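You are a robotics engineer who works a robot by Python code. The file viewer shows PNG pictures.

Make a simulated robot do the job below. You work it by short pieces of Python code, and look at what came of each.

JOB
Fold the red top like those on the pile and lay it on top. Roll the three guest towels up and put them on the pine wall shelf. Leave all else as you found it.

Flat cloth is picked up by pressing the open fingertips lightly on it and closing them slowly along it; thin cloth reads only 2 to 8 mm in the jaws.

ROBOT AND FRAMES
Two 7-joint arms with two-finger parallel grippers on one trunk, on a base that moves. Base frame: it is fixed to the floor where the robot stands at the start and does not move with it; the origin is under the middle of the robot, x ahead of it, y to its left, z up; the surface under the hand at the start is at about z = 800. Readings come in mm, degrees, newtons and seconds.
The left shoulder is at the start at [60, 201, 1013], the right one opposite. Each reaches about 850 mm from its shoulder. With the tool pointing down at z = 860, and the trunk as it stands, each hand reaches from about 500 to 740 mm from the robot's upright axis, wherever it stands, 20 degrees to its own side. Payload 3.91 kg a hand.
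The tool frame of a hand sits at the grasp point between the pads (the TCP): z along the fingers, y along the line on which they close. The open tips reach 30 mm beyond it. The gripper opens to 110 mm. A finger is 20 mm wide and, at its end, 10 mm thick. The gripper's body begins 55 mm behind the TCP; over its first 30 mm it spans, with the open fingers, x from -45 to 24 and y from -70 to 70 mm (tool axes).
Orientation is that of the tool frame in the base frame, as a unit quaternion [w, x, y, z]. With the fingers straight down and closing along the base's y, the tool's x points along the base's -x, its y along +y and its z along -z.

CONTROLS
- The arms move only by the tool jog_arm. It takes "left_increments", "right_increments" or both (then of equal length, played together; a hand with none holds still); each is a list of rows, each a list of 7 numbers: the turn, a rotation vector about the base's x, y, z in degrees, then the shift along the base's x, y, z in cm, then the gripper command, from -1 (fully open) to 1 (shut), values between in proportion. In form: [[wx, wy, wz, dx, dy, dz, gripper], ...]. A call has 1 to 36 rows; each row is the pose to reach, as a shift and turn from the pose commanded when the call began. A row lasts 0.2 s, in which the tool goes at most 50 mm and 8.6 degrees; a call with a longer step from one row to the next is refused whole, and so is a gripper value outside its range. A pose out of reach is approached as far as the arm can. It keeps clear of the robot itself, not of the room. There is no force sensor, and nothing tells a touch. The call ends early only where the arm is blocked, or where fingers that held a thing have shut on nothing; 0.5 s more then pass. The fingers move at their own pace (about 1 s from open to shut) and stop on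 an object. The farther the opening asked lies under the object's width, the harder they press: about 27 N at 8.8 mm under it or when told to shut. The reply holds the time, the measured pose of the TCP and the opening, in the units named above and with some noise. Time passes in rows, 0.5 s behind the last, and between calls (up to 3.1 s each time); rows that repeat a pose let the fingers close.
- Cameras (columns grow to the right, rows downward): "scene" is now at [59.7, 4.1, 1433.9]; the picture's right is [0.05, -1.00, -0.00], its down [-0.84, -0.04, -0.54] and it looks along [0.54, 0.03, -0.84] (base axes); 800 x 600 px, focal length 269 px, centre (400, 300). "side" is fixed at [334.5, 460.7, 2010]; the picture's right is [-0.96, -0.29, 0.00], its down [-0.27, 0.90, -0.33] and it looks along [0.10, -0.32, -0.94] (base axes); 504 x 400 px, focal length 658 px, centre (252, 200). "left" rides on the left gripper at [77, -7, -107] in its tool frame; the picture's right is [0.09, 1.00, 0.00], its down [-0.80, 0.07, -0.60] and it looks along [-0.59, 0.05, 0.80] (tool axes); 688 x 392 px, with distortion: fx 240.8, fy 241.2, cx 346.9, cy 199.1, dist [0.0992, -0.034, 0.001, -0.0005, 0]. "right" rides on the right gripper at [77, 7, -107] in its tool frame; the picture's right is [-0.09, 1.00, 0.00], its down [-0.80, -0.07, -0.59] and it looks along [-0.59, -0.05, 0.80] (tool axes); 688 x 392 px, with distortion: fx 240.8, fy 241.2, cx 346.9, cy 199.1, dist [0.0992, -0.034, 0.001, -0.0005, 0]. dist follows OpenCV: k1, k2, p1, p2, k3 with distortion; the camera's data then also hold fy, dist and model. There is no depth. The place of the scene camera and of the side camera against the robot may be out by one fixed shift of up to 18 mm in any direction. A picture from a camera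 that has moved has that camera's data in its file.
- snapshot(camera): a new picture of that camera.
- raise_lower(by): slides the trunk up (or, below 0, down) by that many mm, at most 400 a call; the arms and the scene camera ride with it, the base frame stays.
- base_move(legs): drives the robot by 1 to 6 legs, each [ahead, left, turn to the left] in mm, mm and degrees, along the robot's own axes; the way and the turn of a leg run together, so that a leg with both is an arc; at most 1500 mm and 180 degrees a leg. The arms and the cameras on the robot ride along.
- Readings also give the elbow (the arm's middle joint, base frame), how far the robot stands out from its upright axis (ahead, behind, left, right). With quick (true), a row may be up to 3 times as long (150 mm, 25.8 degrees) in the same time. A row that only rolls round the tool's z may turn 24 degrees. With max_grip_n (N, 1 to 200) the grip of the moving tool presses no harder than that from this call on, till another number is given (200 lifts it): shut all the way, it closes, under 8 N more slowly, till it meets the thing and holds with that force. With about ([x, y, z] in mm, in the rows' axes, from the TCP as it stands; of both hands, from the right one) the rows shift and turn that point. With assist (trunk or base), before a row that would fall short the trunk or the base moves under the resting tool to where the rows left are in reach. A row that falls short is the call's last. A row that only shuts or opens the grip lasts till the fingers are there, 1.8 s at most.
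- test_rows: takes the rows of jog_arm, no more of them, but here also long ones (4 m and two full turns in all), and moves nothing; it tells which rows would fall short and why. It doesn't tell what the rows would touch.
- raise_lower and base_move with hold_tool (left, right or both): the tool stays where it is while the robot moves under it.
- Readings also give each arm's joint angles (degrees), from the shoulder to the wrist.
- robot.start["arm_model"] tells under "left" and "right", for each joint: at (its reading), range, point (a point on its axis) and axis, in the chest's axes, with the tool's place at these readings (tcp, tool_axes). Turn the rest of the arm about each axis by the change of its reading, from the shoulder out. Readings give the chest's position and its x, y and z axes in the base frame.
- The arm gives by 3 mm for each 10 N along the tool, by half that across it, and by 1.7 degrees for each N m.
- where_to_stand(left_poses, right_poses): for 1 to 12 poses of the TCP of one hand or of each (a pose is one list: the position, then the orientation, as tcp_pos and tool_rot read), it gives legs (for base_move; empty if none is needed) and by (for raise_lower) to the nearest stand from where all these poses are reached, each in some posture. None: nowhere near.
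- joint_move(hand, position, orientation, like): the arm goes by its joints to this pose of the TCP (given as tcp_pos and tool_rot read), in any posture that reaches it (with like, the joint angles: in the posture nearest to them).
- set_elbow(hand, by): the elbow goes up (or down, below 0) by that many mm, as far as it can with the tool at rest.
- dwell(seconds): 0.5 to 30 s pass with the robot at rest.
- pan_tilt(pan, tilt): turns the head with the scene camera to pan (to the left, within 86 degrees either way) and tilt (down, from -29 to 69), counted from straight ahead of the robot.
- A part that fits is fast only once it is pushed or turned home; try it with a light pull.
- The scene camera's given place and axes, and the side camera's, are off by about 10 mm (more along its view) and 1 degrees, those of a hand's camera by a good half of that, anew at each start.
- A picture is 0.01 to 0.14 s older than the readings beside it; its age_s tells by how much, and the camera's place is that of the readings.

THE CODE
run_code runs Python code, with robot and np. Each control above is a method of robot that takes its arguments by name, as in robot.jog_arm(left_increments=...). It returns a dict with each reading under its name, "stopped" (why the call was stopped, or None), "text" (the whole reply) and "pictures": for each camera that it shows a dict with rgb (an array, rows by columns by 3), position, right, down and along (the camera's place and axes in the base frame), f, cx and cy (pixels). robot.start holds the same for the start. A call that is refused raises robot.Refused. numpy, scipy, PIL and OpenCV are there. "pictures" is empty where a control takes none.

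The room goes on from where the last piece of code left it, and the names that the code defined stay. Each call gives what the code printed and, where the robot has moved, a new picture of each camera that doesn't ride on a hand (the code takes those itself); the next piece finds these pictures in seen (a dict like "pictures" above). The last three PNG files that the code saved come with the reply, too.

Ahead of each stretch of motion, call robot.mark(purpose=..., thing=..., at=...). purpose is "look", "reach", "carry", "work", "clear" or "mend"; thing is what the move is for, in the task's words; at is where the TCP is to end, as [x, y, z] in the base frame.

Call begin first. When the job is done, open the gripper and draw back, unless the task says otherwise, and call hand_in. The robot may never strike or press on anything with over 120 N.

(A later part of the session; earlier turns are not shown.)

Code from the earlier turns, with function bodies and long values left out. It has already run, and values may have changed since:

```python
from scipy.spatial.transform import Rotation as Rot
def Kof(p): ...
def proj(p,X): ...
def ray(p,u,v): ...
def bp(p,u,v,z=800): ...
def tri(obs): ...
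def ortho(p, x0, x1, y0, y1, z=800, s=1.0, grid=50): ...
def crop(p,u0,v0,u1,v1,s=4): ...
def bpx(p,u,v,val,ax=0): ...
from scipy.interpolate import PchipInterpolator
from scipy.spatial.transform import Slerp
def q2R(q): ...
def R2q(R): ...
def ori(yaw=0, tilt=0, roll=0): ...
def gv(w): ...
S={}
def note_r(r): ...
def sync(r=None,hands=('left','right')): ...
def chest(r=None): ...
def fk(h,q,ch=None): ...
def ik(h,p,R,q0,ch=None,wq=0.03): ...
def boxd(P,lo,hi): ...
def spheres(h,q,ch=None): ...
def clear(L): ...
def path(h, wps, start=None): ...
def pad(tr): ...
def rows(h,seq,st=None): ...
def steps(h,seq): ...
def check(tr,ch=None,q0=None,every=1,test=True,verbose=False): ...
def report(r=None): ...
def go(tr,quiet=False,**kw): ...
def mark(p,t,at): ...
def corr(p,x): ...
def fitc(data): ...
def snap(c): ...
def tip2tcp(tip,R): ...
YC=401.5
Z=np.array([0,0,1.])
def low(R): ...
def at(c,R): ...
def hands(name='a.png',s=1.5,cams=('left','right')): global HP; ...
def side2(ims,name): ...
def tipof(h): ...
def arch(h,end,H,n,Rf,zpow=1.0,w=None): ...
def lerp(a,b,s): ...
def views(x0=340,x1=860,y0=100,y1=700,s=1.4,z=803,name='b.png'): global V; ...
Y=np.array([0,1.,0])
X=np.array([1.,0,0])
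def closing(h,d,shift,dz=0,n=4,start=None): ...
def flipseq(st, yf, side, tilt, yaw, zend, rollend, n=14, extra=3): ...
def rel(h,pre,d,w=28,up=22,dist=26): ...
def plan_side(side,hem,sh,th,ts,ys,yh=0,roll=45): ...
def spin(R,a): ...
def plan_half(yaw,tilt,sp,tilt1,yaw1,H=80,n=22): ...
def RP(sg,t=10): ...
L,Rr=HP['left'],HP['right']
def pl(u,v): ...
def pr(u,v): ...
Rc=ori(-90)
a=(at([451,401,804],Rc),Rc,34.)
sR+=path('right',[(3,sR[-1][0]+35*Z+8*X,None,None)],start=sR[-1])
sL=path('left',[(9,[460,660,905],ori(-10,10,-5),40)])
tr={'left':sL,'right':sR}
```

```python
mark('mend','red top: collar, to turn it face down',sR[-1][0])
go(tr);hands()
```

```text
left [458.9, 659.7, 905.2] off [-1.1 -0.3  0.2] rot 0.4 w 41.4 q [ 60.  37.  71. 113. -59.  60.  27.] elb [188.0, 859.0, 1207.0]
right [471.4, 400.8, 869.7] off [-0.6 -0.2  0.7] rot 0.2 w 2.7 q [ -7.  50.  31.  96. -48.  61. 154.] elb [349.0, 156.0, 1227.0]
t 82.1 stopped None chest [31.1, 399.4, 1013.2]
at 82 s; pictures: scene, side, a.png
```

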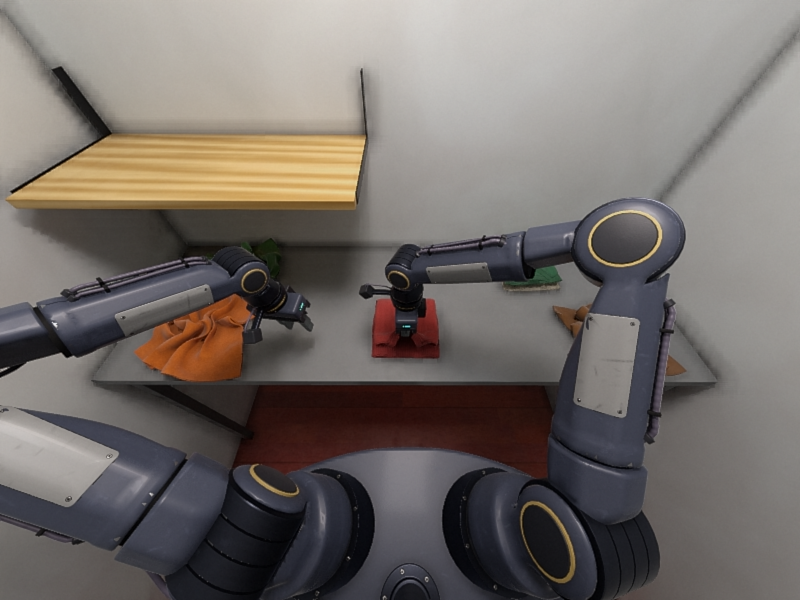

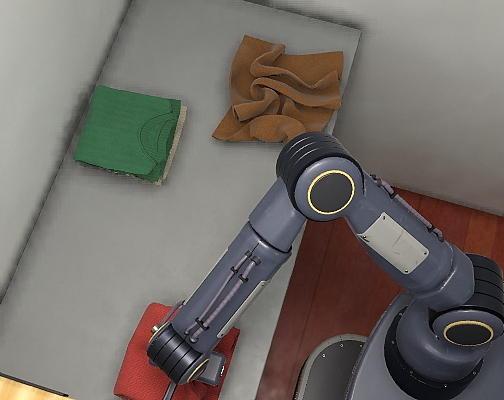

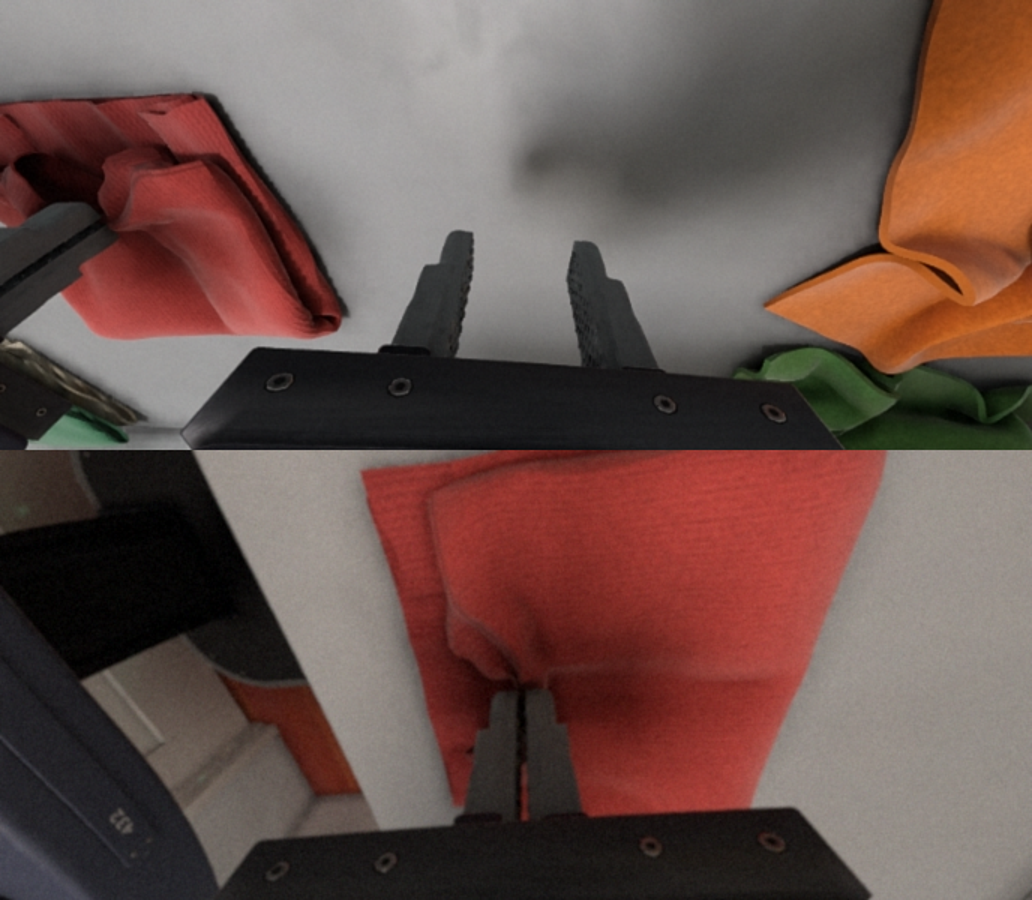

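```python
def lo(lean,yaw,side=0): return Rot.from_euler('x',side,degrees=True)*Rot.from_euler('y',-lean,degrees=True)*ori(yaw)
def tpath(h,wps,f,p0=None,a0=None):
    # wps: (nrows, tip position, params for f); smooth in both
    T=[0];Ps=[tipof(h) if p0 is None else p0];A=[a0]
    for n,p,a in wps: T.append(T[-1]+n);Ps.append(p);A.append(a)
    t=np.arange(1,T[-1]+1);Pp=PchipInterpolator(T,np.array(Ps,float))(t);Aa=PchipInterpolator(T,np.array(A,float))(t)
    return [(tip2tcp(p,f(*a)),f(*a),S[h][2]) for p,a in zip(Pp,Aa)]
up=tpath('right',[(6,[505,385,980],(12,-88)),(8,[510,345,1165],(30,-70))],lo,a0=(0,-90))
sp=tpath('right',[(24,[640,330,1170],(45,75)),(7,[765,345,1165],(62,90))],lo,p0=np.array([510,345,1165.]),a0=(30,-70))
dn=tpath('right',[(5,[735,355,1090],(58,90)),(9,[560,372,915],(45,90)),(8,[425,378,818],(25,90))],lo,p0=np.array([765,345,1165.]),a0=(62,90))
q=check({'right':up+sp+dn},every=2);check({'right':up},every=4)
print(robot.test_rows(right_increments=rows('right',(up+sp+dn)[1::2]))['text'])
```

```text
right 67 rows; step [30.3  8.9] {'shelf': (70, 4), 'wall': (130, 44), 'table': (70, 66), '-err': (0, 66), 'lim': (19, 0)} q end [  0.  51.  44. 126. -97.  61.  22.]
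mutual (90, 0)
right 14 rows; step [24.6  4. ] {'shelf': (70, 4), 'wall': (292, 4), 'table': (144, 0), '-err': (0, 13), 'lim': (19, 0)} q end [ -9.  19.  43.  83. -49.  80. 121.]
mutual (90, 0)
every row is in reach
every row is in reach
at 85 s; pictures: scene, side
```

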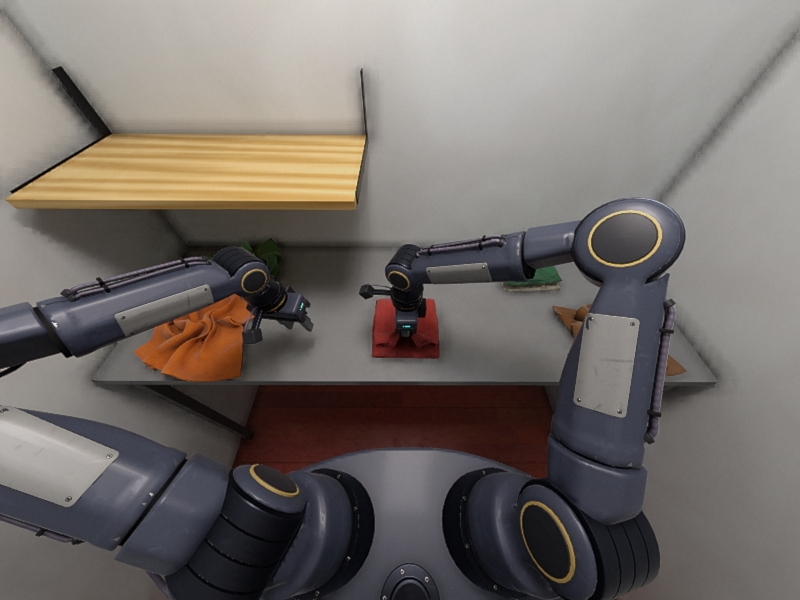

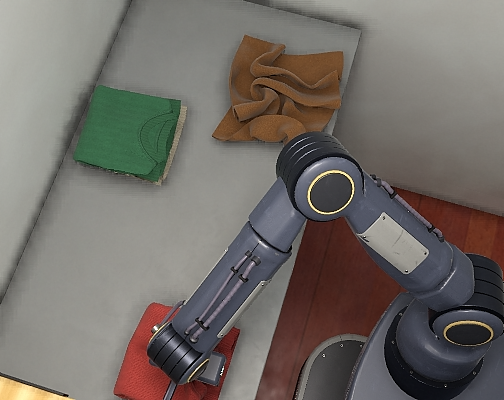

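```python
sp=tpath('right',[(26,[640,330,1170],(45,75)),(7,[765,345,1165],(62,90))],lo,p0=np.array([510,345,1165.]),a0=(30,-70))
mark('mend','red top: turn it round',sp[-1][0])
go({'right':up+sp});hands()
V={c:snap(c) for c in ('scene','side')};crop(V['scene'],300,60,560,360,3.5).save('b.png')
```

```text
left [458.9, 659.6, 905.3] off [-1.1 -0.4  0.3] rot 0.3 w 41.4 q [ 60.  37.  71. 113. -59.  60.  27.] elb [187.0, 859.0, 1206.0]
right [738.1, 344.4, 1179.2] off [-0.4 -0.6  0.1] rot 0.2 w 2.7 q [ -3.  45.  46.  63. -94.  54. -33.] elb [330.0, 129.0, 1240.0]
t 95.3 stopped None chest [31.3, 399.3, 1012.2]
at 96 s; pictures: scene, side, a.png, b.png
```

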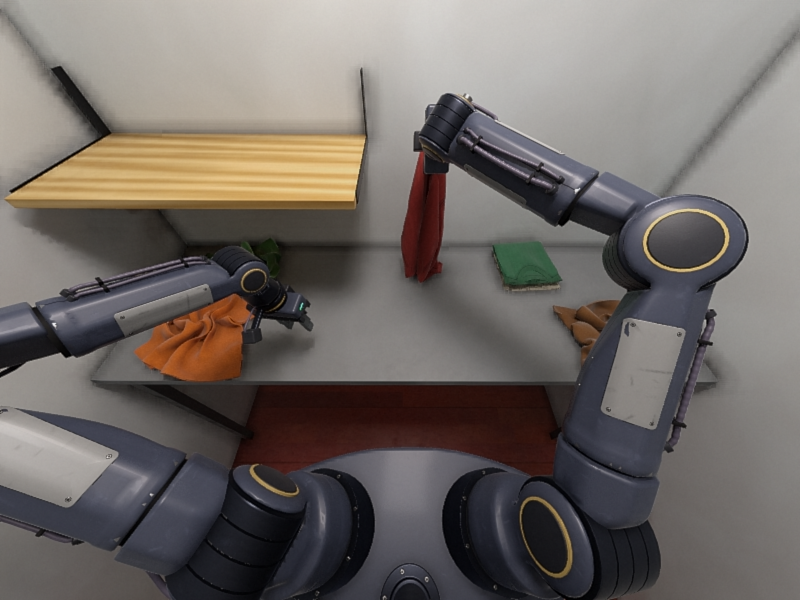

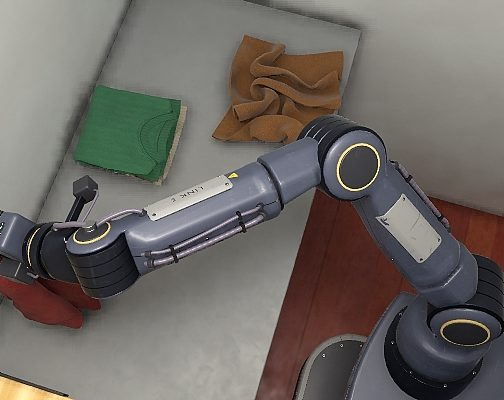

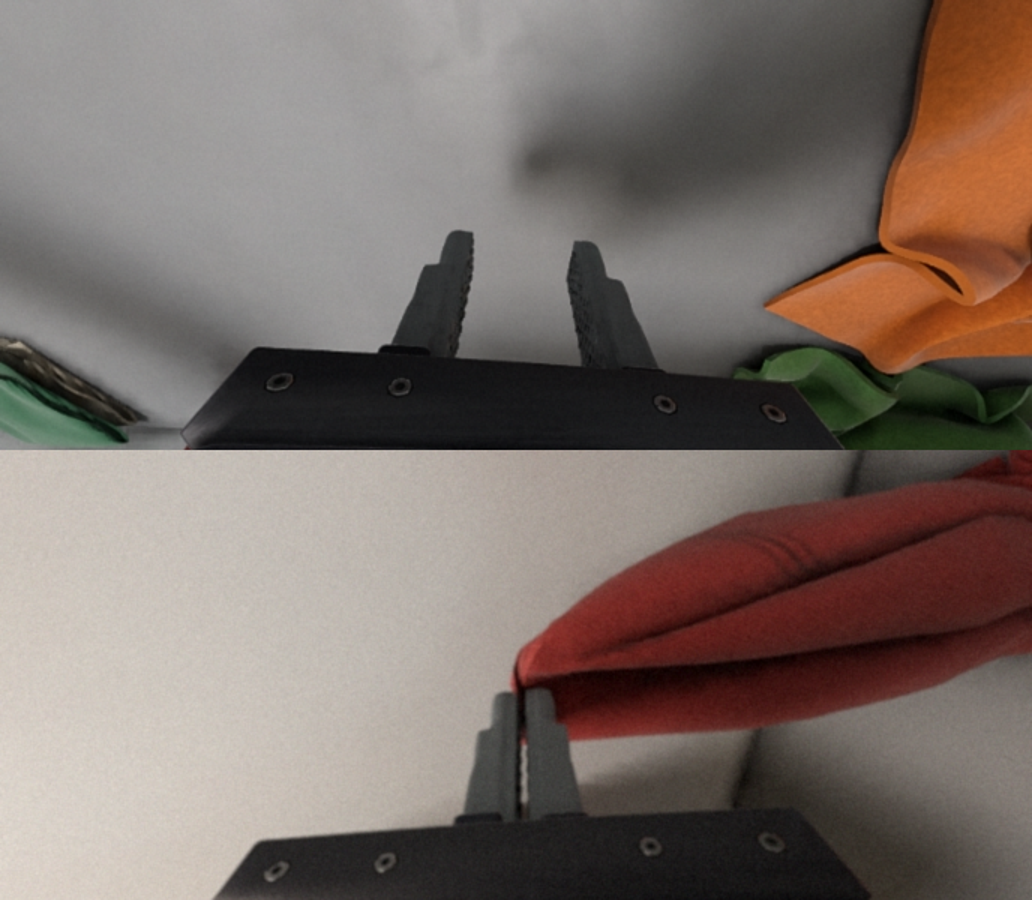

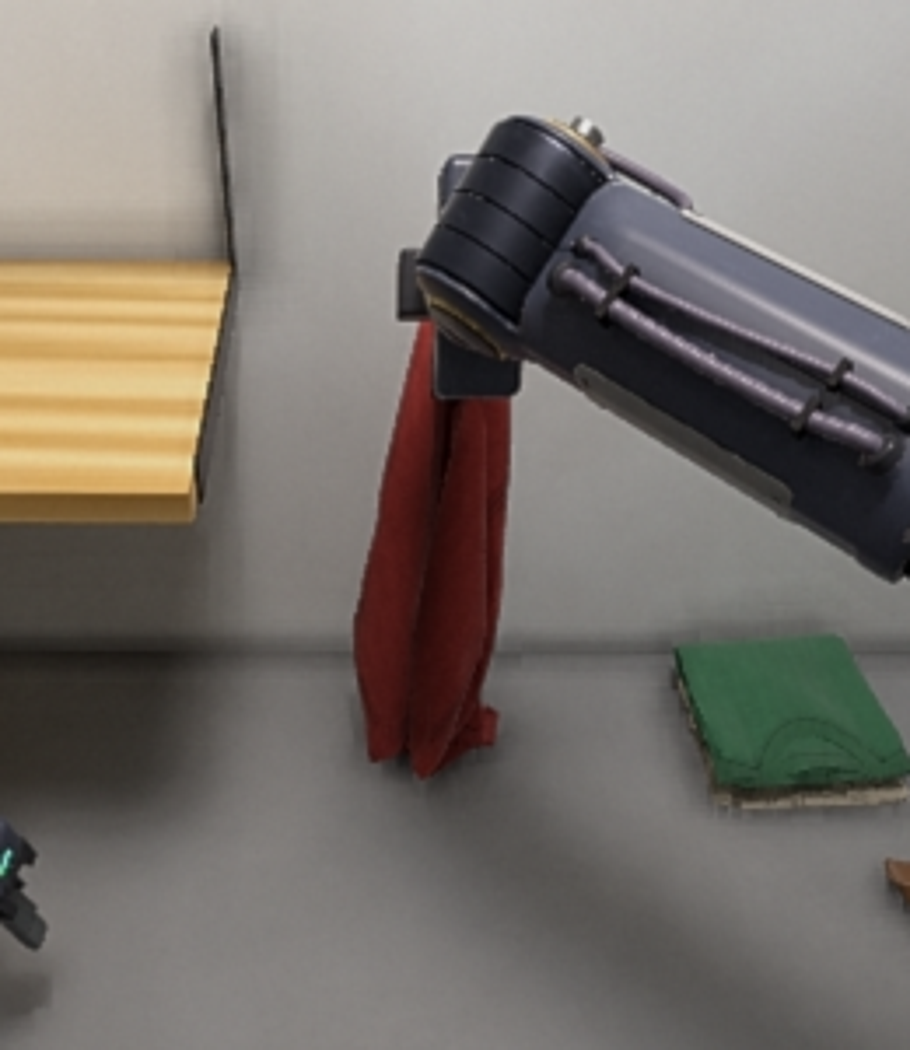

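```python
dn=tpath('right',[(5,[730,355,1095],(58,90)),(9,[555,372,925],(45,90)),(9,[410,378,818],(25,90))],lo,a0=(62,90))
mark('mend','red top: lay it out',dn[-1][0])
go({'right':dn});hands();views(y0=130,y1=630,s=1.6,z=808)
```

```text
left [458.9, 659.7, 905.3] off [-1.1 -0.3  0.3] rot 0.4 w 41.4 q [ 60.  37.  71. 113. -59.  60.  27.] elb [187.9, 859.0, 1206.0]
right [396.0, 377.5, 845.7] off [-1.3 -0.5  0.5] rot 0.4 w 2.7 q [ -1.  50.  45. 128. -96.  62.  25.] elb [352.0, 129.0, 1216.0]
t 101.0 stopped None chest [30.9, 399.4, 1012.7]
at 102 s; pictures: scene, side, a.png, b.png
```

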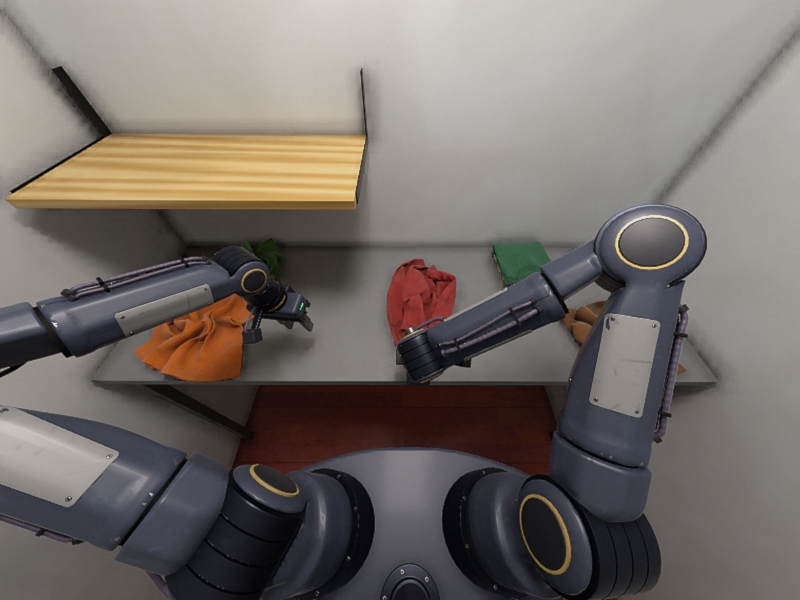

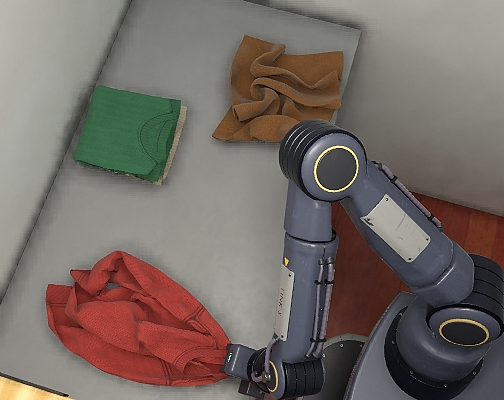

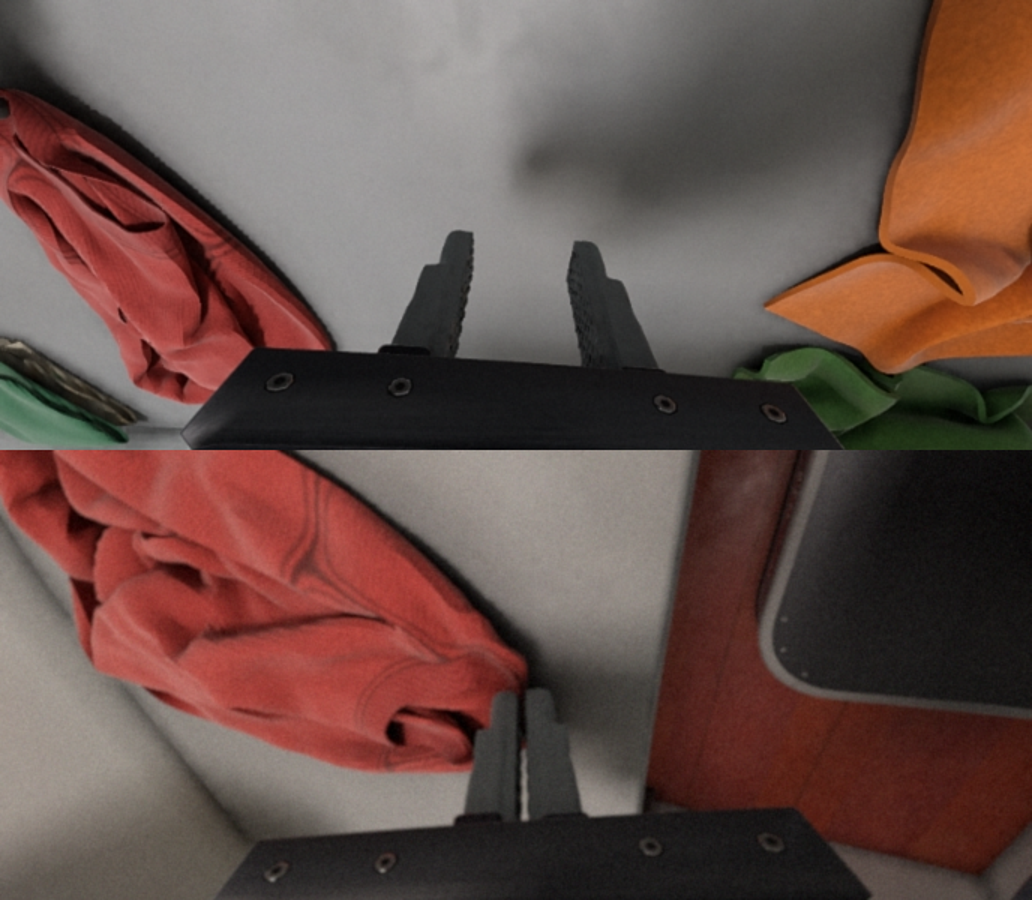

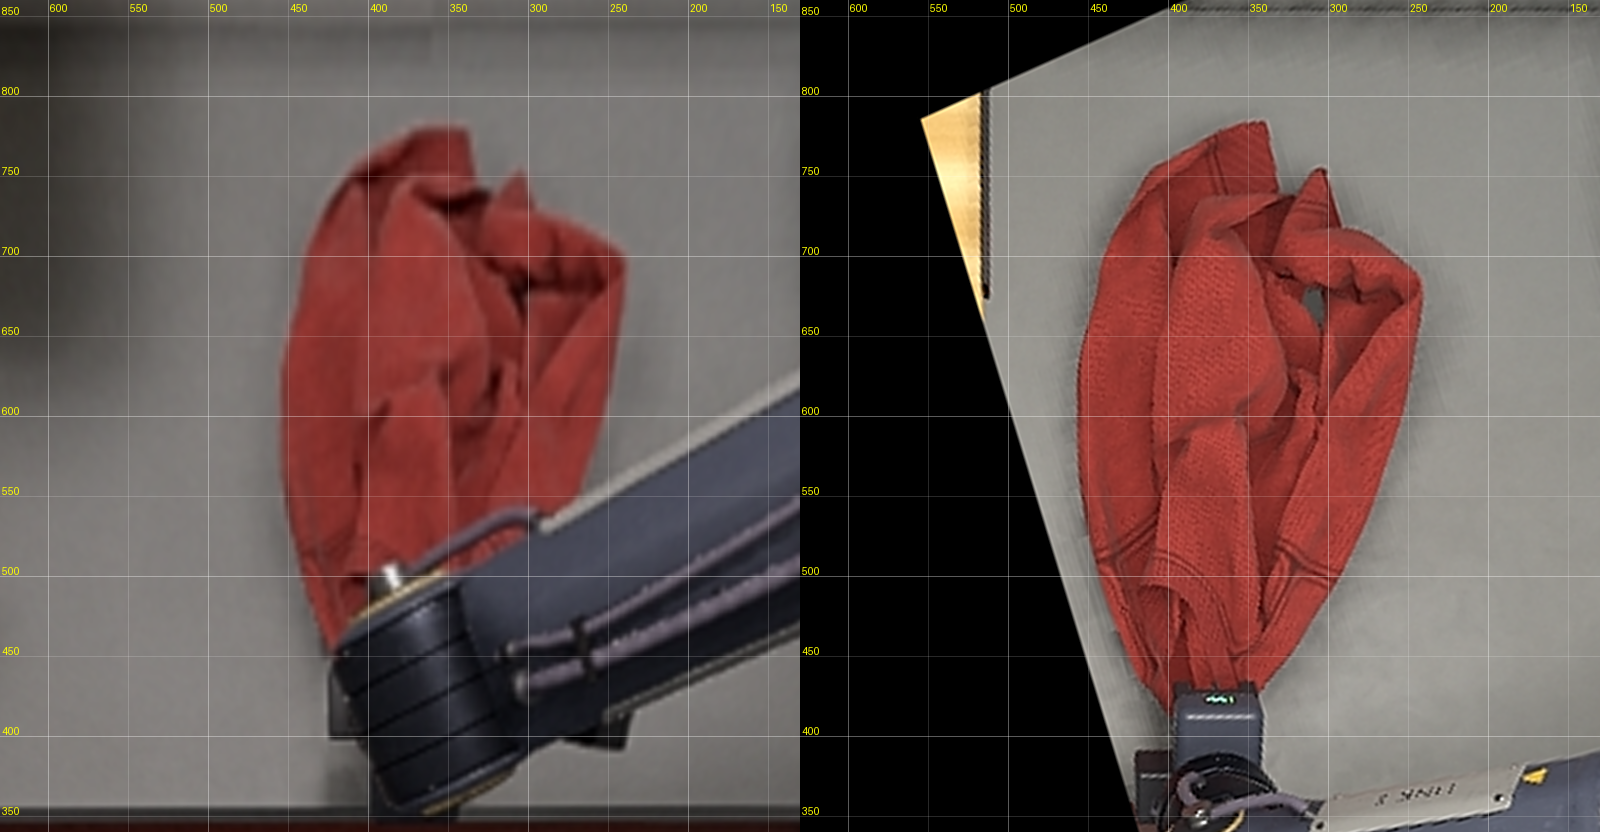

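```python
r=note_r(robot.snapshot(camera='side')) if False else None
report()
p,R,_=S['right']
sR=[(p,R,30.),(p,R,30.)]
sR+=path('right',[(3,p+45*Z-8*X,R,30),(9,[490,290,905],ori(45,12),40)],start=sR[-1])
sL=[S['left']]*3+path('left',[(11,[490,475,905],ori(-45,12),40)])
tr={'left':sL,'right':sR}
check(tr)
```

```text
left [458.9, 659.7, 905.3] off [-1.1 -0.3  0.3] rot 0.4 w 41.4 q [ 60.  37.  71. 113. -59.  60.  27.] elb [187.9, 859.0, 1206.0]
right [396.0, 377.5, 845.7] off [-1.3 -0.5  0.5] rot 0.4 w 2.7 q [ -1.  50.  45. 128. -96.  62.  25.] elb [352.0, 129.0, 1216.0]
t 101.0 stopped None chest [30.9, 399.4, 1012.7]
left 14 rows; step [17.   3.2] {'shelf': (57, 13), 'wall': (235, 2), 'table': (151, 2), '-err': (0, 13), 'lim': (39, 3)} q end [ 25.  52.  64. 105. -69.  67.  21.]
right 14 rows; step [26.3  5.6] {'shelf': (196, 11), 'wall': (293, 13), 'table': (74, 1), '-err': (0, 13), 'lim': (23, 2)} q end [ 27.  42.  55. 107. -60.  58.  12.]
mutual (56, 13)
every row is in reach
at 104 s; pictures: scene, side
```

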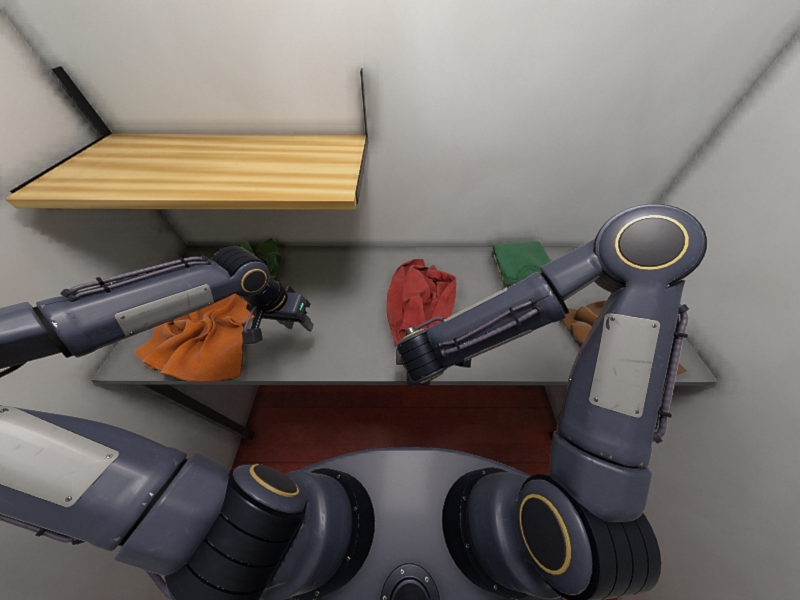

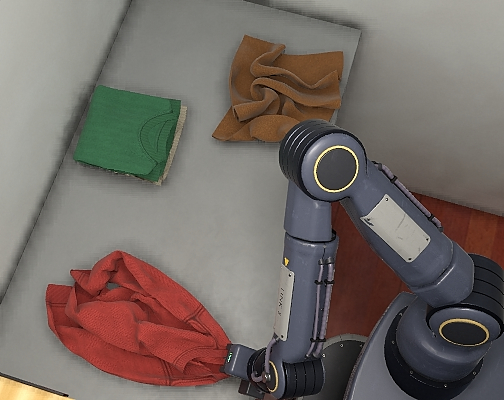

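```python
mark('mend','red top: shoulders, to spread it',tr['right'][-1][0])
go(tr);hands(s=2.0);views(y0=180,y1=580,s=1.9,z=812)
```

```text
left [489.2, 473.7, 905.7] off [-0.8 -1.3  0.7] rot 0.2 w 41.4 q [ 26.  52.  65. 106. -69.  67.  21.] elb [327.0, 782.0, 1169.0]
right [488.7, 289.5, 905.2] off [-1.3 -0.5  0.2] rot 0.2 w 40.7 q [ 27.  42.  56. 108. -60.  58.  12.] elb [293.0, 16.0, 1214.0]
t 108.5 stopped None chest [31.3, 398.5, 1013.1]
at 108 s; pictures: scene, side, a.png, b.png
```

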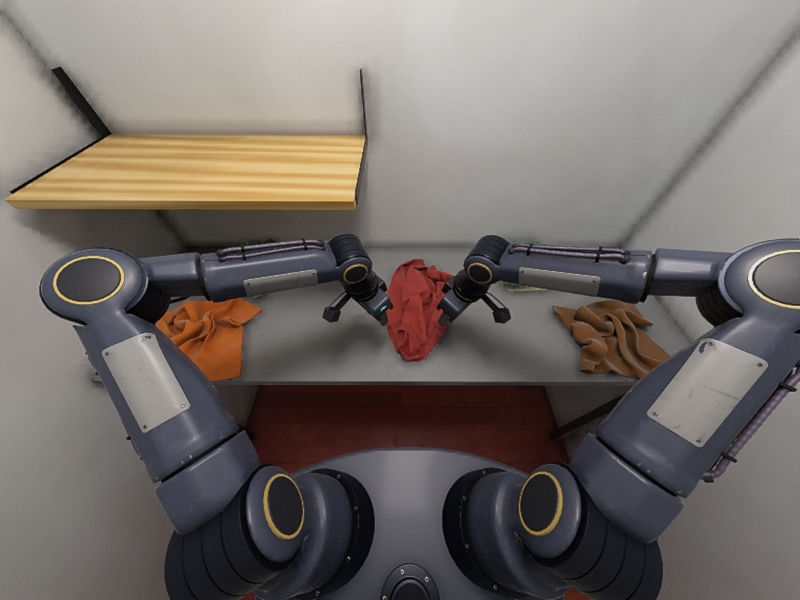

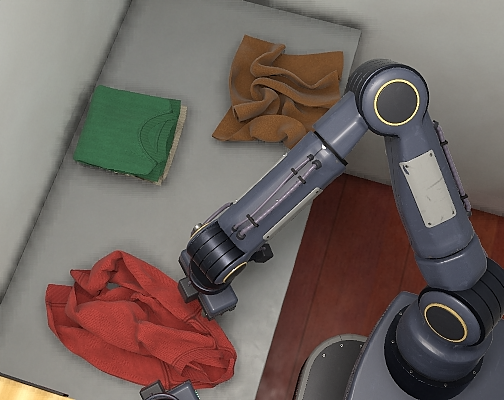

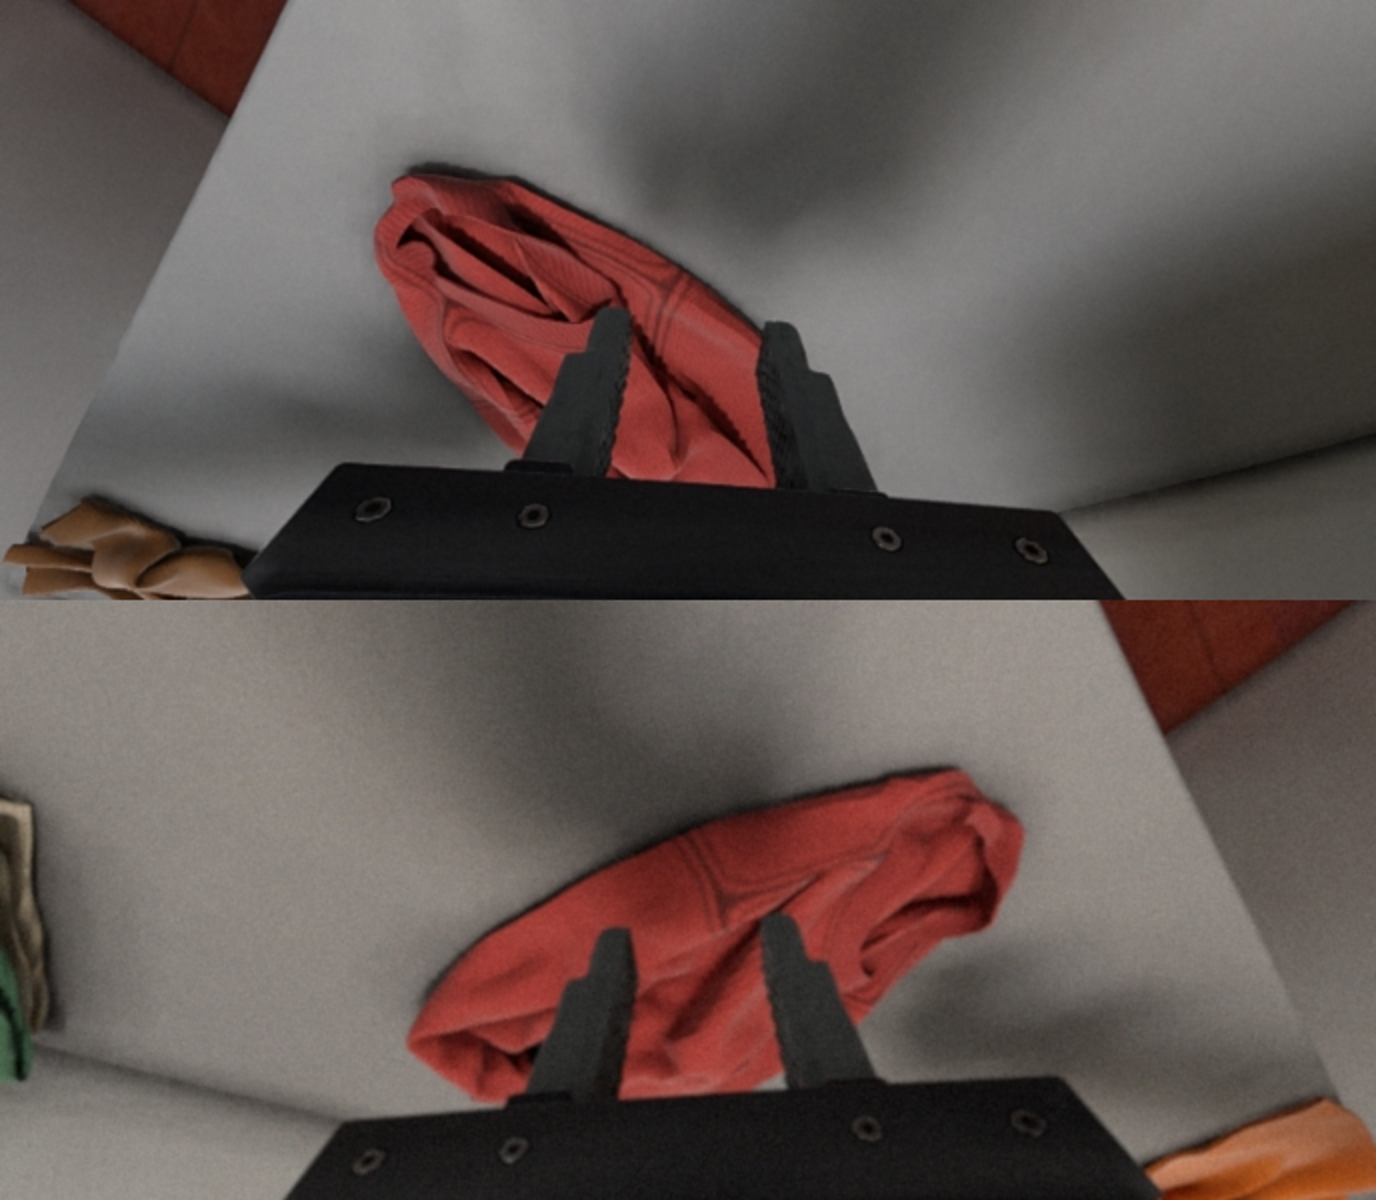

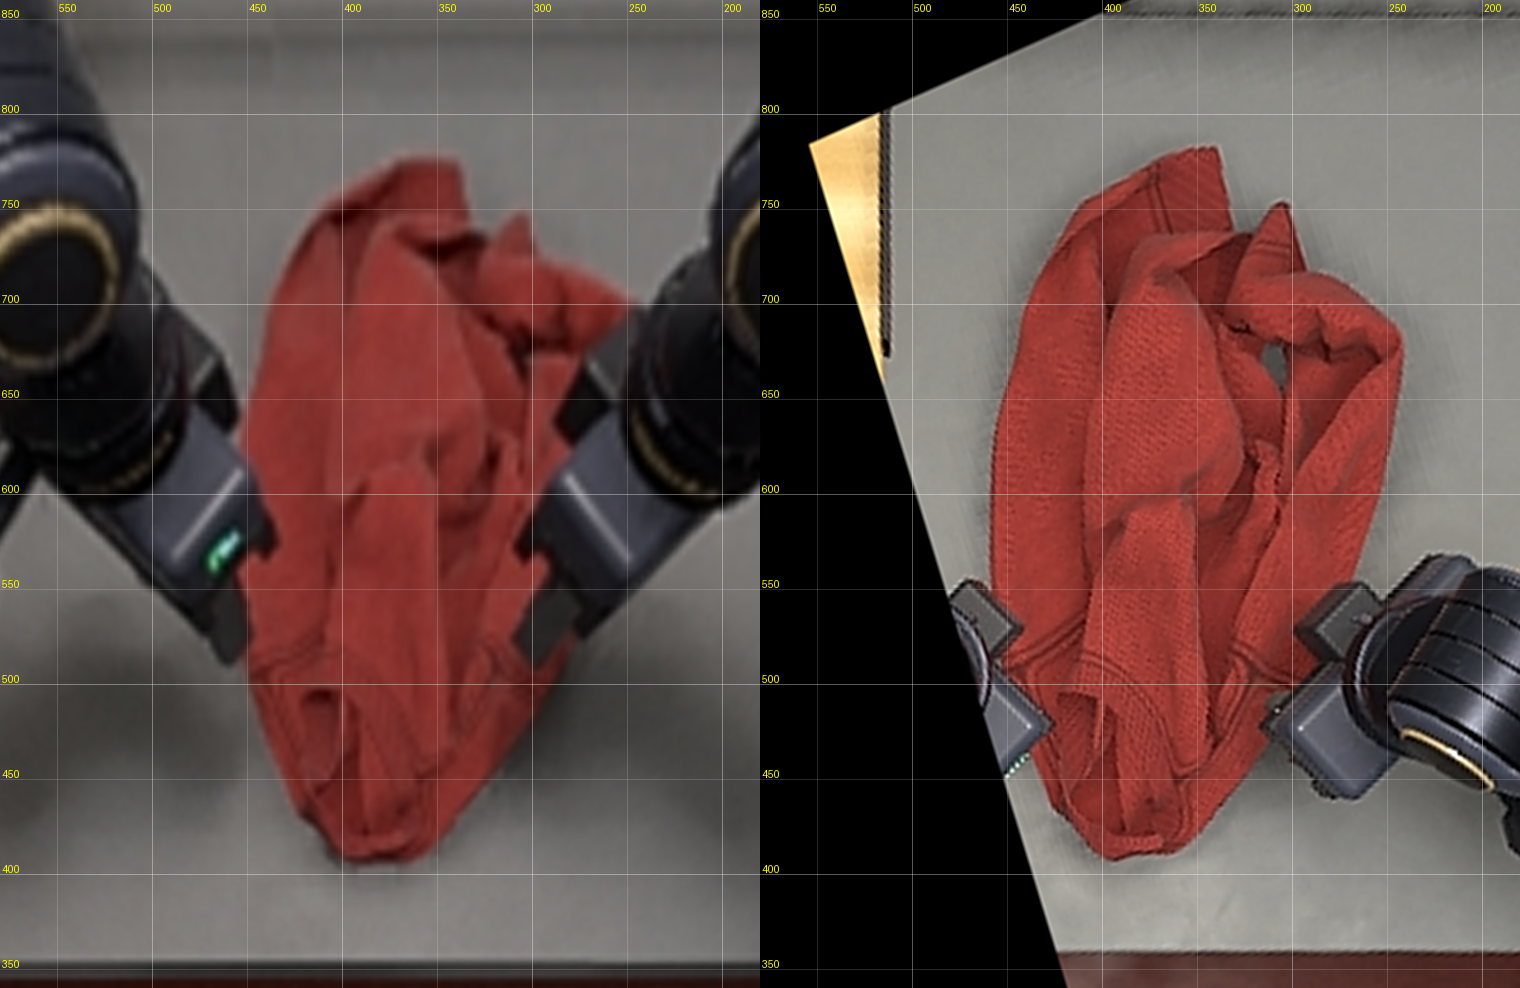

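```python
def fo(p,x,y,z): return (p,*proj(p,[x,y,z]))
JL,e=tri([(HP['left'],665/2,290/2),fo(V['side'],510,438,812)]);print(JL,e)
JR,e=tri([(HP['right'],722/2,298/2),fo(V['side'],503,322,812)]);print(JR,e)
print(tri([(HP['left'],665/2,290/2),fo(V['scene'],510,438,812)]),tri([(HP['right'],722/2,298/2),fo(V['scene'],507,320,812)]))
side2([ortho(HP['left'],440,570,380,500,z=JL[2],s=5,grid=10),ortho(HP['right'],440,570,260,380,z=JR[2],s=5,grid=10),ortho(V['side'],440,570,280,460,z=820,s=3.5,grid=10)],'a.png')
```

```text
[509.4 437.  806.6] [1.5, 1.5]
[503.1 322.2 819.5] [1.3, 1.3]
(array([507.4, 438.4, 812.4]), [2.0, 2.0]) (array([503.2, 321.2, 819.6]), [1.0, 1.0])
at 108 s; pictures: a.png
```

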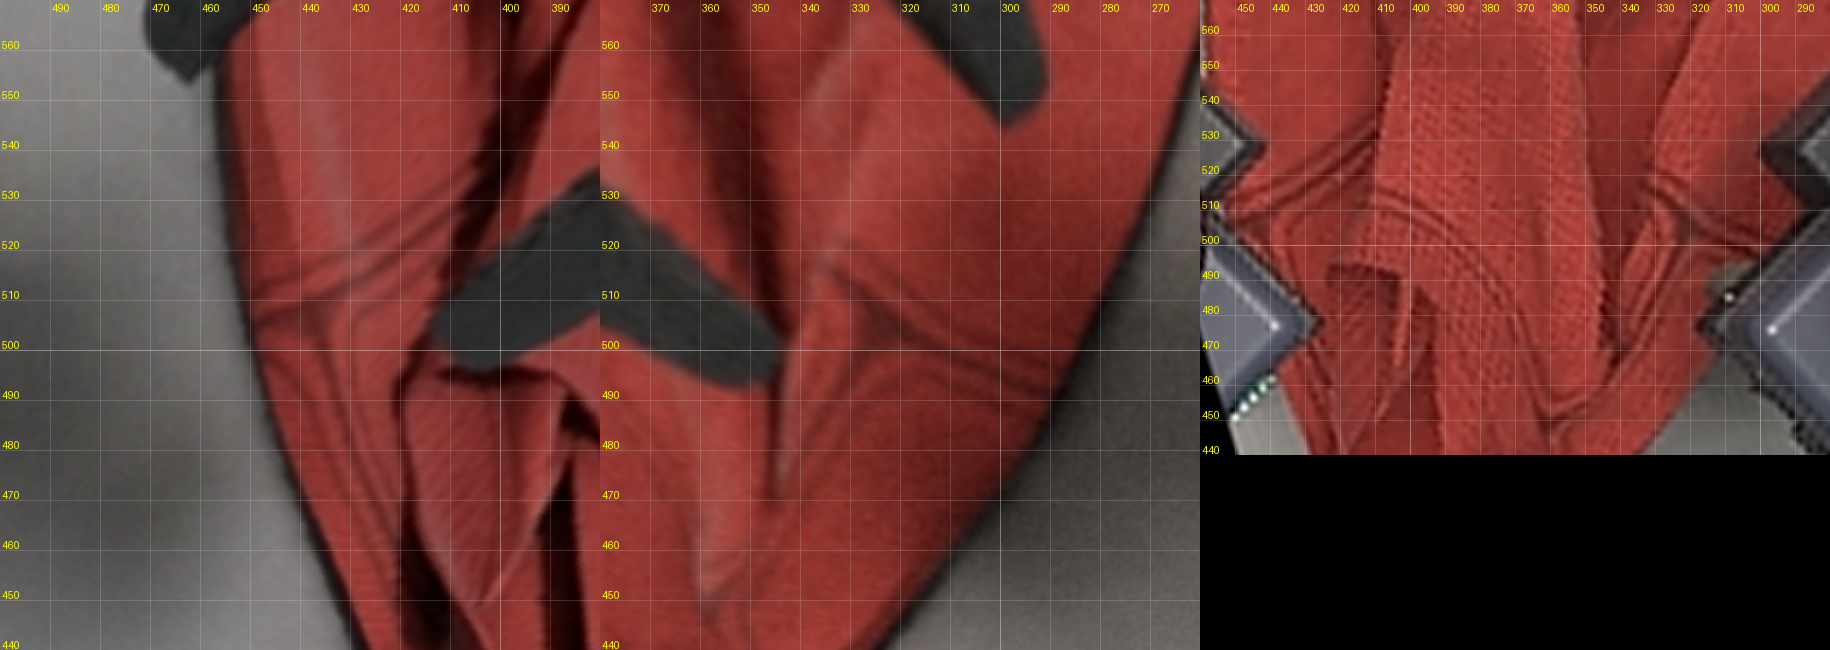

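```python
Rl=ori(10,10,-4);dl=ori(10).apply([0,1,0])
a=(at([508,437,802.5],Rl),Rl,34.)
sL=path('left',[(8,a[0]+40*Z+4*Y,Rl,34),(2,a[0]+10*Z,Rl,34),(2,a[0],Rl,34)])
sL+=closing('left',dl,0,0,start=a)
sL+=path('left',[(2,a[0]+22*Z+8*Y,None,None),(6,[480,505,870],ori(35,12,-5),None)],start=sL[-1])
Rr_=ori(-28,10,4)
sR=path('right',[(10,[495,265,900],Rr_,36)])
tr={'left':sL,'right':sR}
check(tr)
mark('mend','red top: left shoulder seam',sL[-1][0])
go(tr);hands(s=2.0);views(y0=180,y1=580,s=1.6,z=812)
```

```text
left 27 rows; step [15.5  6.9] {'shelf': (52, 2), 'wall': (292, 0), 'table': (80, 11), '-err': (0, 26), 'lim': (41, 26)} q end [ 17.  46.  48. 111. -74.  62. 108.]
right 27 rows; step [2.6 7.3] {'shelf': (200, 26), 'wall': (297, 0), 'table': (147, 26), '-err': (0, 26), 'lim': (43, 2)} q end [ 15.  36.  39. 108. -59.  56.  85.]
mutual (38, 3)
every row is in reach
left [478.6, 504.0, 871.3] off [-1.4 -1.   1.3] rot 0.2 w 2.3 q [ 17.  45.  48. 112. -74.  62. 108.] elb [317.0, 749.0, 1211.1]
right [493.5, 265.0, 900.4] off [-1.5  0.   0.4] rot 0.1 w 37.6 q [ 14.  35.  38. 108. -58.  55.  85.] elb [280.0, 58.0, 1255.0]
t 115.6 stopped None chest [31.1, 398.6, 1012.0]
at 116 s; pictures: scene, side, a.png, b.png
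```

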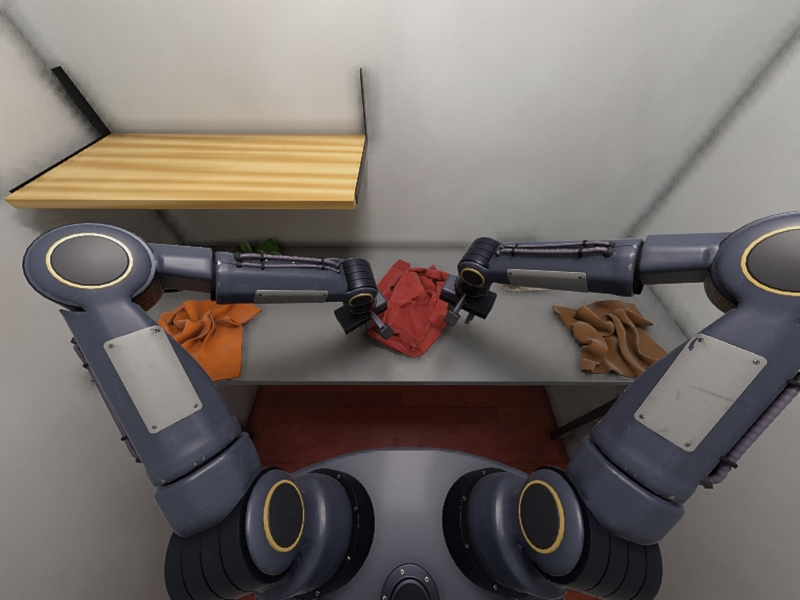

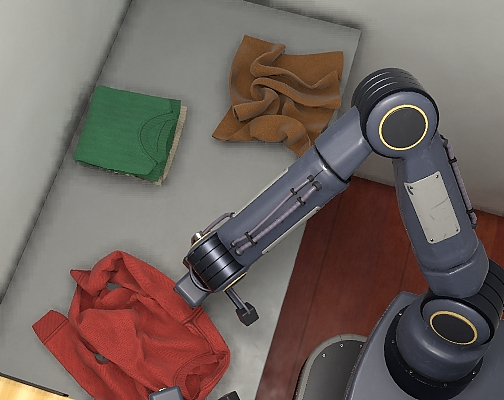

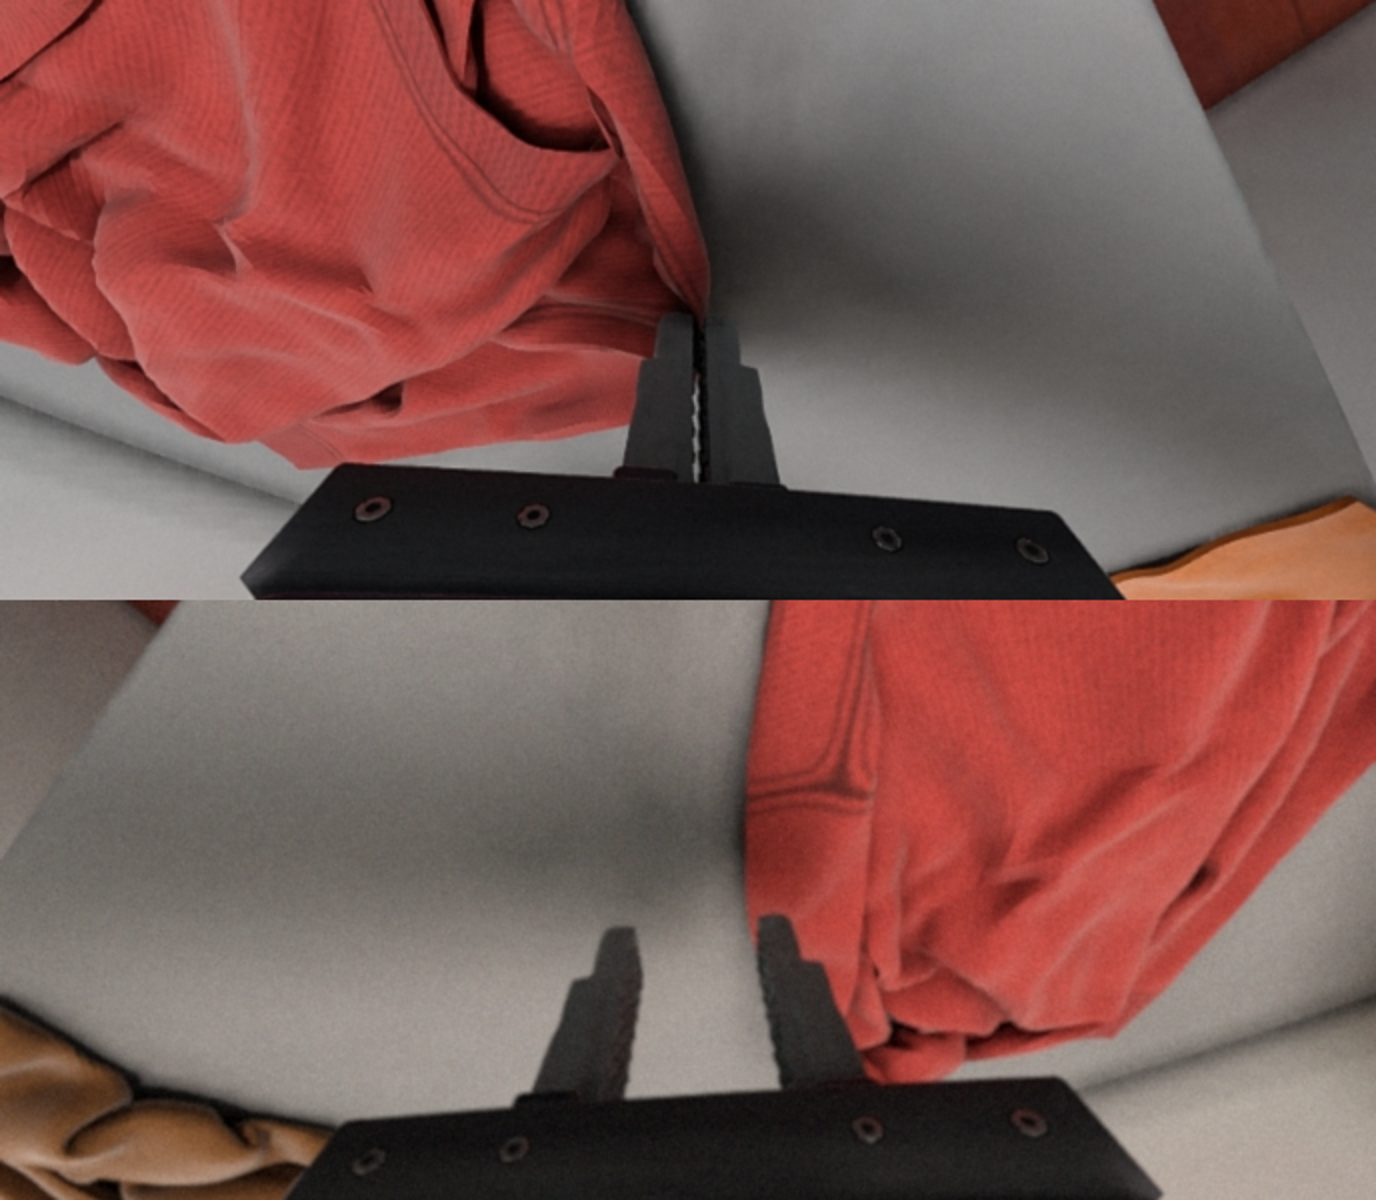

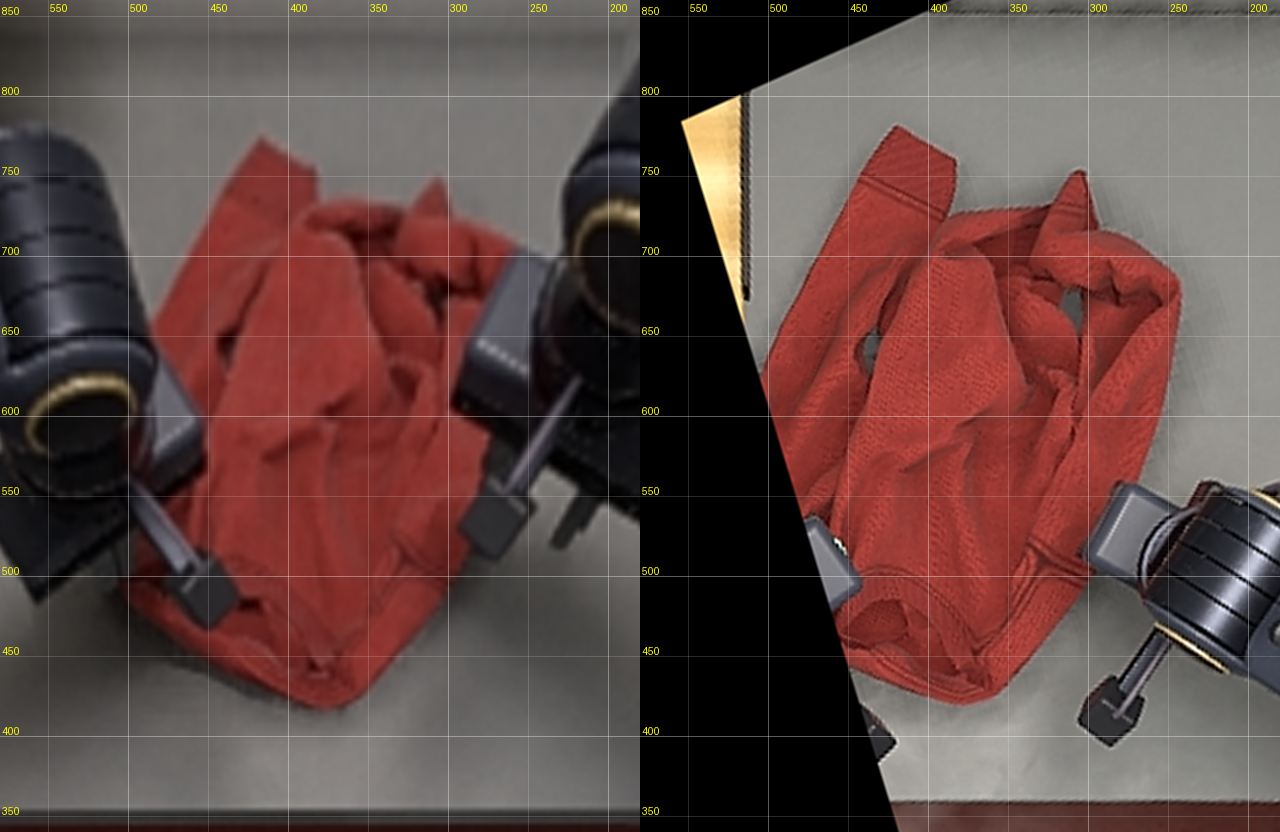

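```python
JR,e=tri([(HP['right'],852/2,188/2),fo(V['side'],507,328,812)]);print(JR,e)
Rr_=ori(-28,10,2);dr=ori(-28).apply([0,1,0])
a=(at([JR[0]+1,JR[1]-2,807],Rr_),Rr_,34.)
sR=path('right',[(4,a[0]+40*Z-4*Y,Rr_,34),(2,a[0]+12*Z,Rr_,34),(2,a[0],Rr_,34)])
sR+=closing('right',dr,0,0,start=a)
sR+=path('right',[(2,a[0]+25*Z-6*Y,None,None)],start=sR[-1])
check({'right':sR})
mark('mend','red top: right shoulder seam',sR[-1][0])
go({'right':sR})
YM=388
up={'left':path('left',[(7,[460,YM+128,935],lo(15,50),None),(12,[450,YM+130,1185],lo(38,60),None)]),
    'right':path('right',[(7,[460,YM-128,935],lo(15,-50),None),(12,[450,YM-130,1185],lo(38,-60),None)])}
check(up);hands()
```

```text
[504.6 329.1 832.7] [1.3, 1.3]
right 17 rows; step [21.1  0.5] {'shelf': (142, 3), 'wall': (285, 3), 'table': (87, 14), '-err': (0, 16), 'lim': (46, 0)} q end [  5.  46.  34. 102. -64.  57.  93.]
mutual (41, 4)
every row is in reach
left [478.8, 503.8, 870.6] off [-1.2 -1.2  0.6] rot 0.2 w 2.3 q [ 17.  46.  48. 112. -74.  62. 108.] elb [318.0, 748.0, 1211.0]
right [506.1, 319.0, 863.5] off [-1.3  0.1  0.6] rot 0.1 w 4.2 q [  5.  46.  35. 103. -64.  58.  94.] elb [333.0, 98.0, 1225.0]
t 126.1 stopped None chest [31.3, 398.6, 1012.4]
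left 19 rows; step [27.6  2.2] {'shelf': (69, 11), 'wall': (316, 0), 'table': (120, 0), '-err': (0, 18), 'lim': (36, 9)} q end [ 32.  -2.  70. 100. -39.  64. 104.]
right 19 rows; step [27.   3.3] {'shelf': (163, 0), 'wall': (293, 0), 'table': (117, 0), '-err': (0, 18), 'lim': (35, 10)} q end [ 14.  -5.  47. 102. -36.  61.  98.]
mutual (53, 0)
every row is in reach
at 126 s; pictures: scene, side, a.png
```

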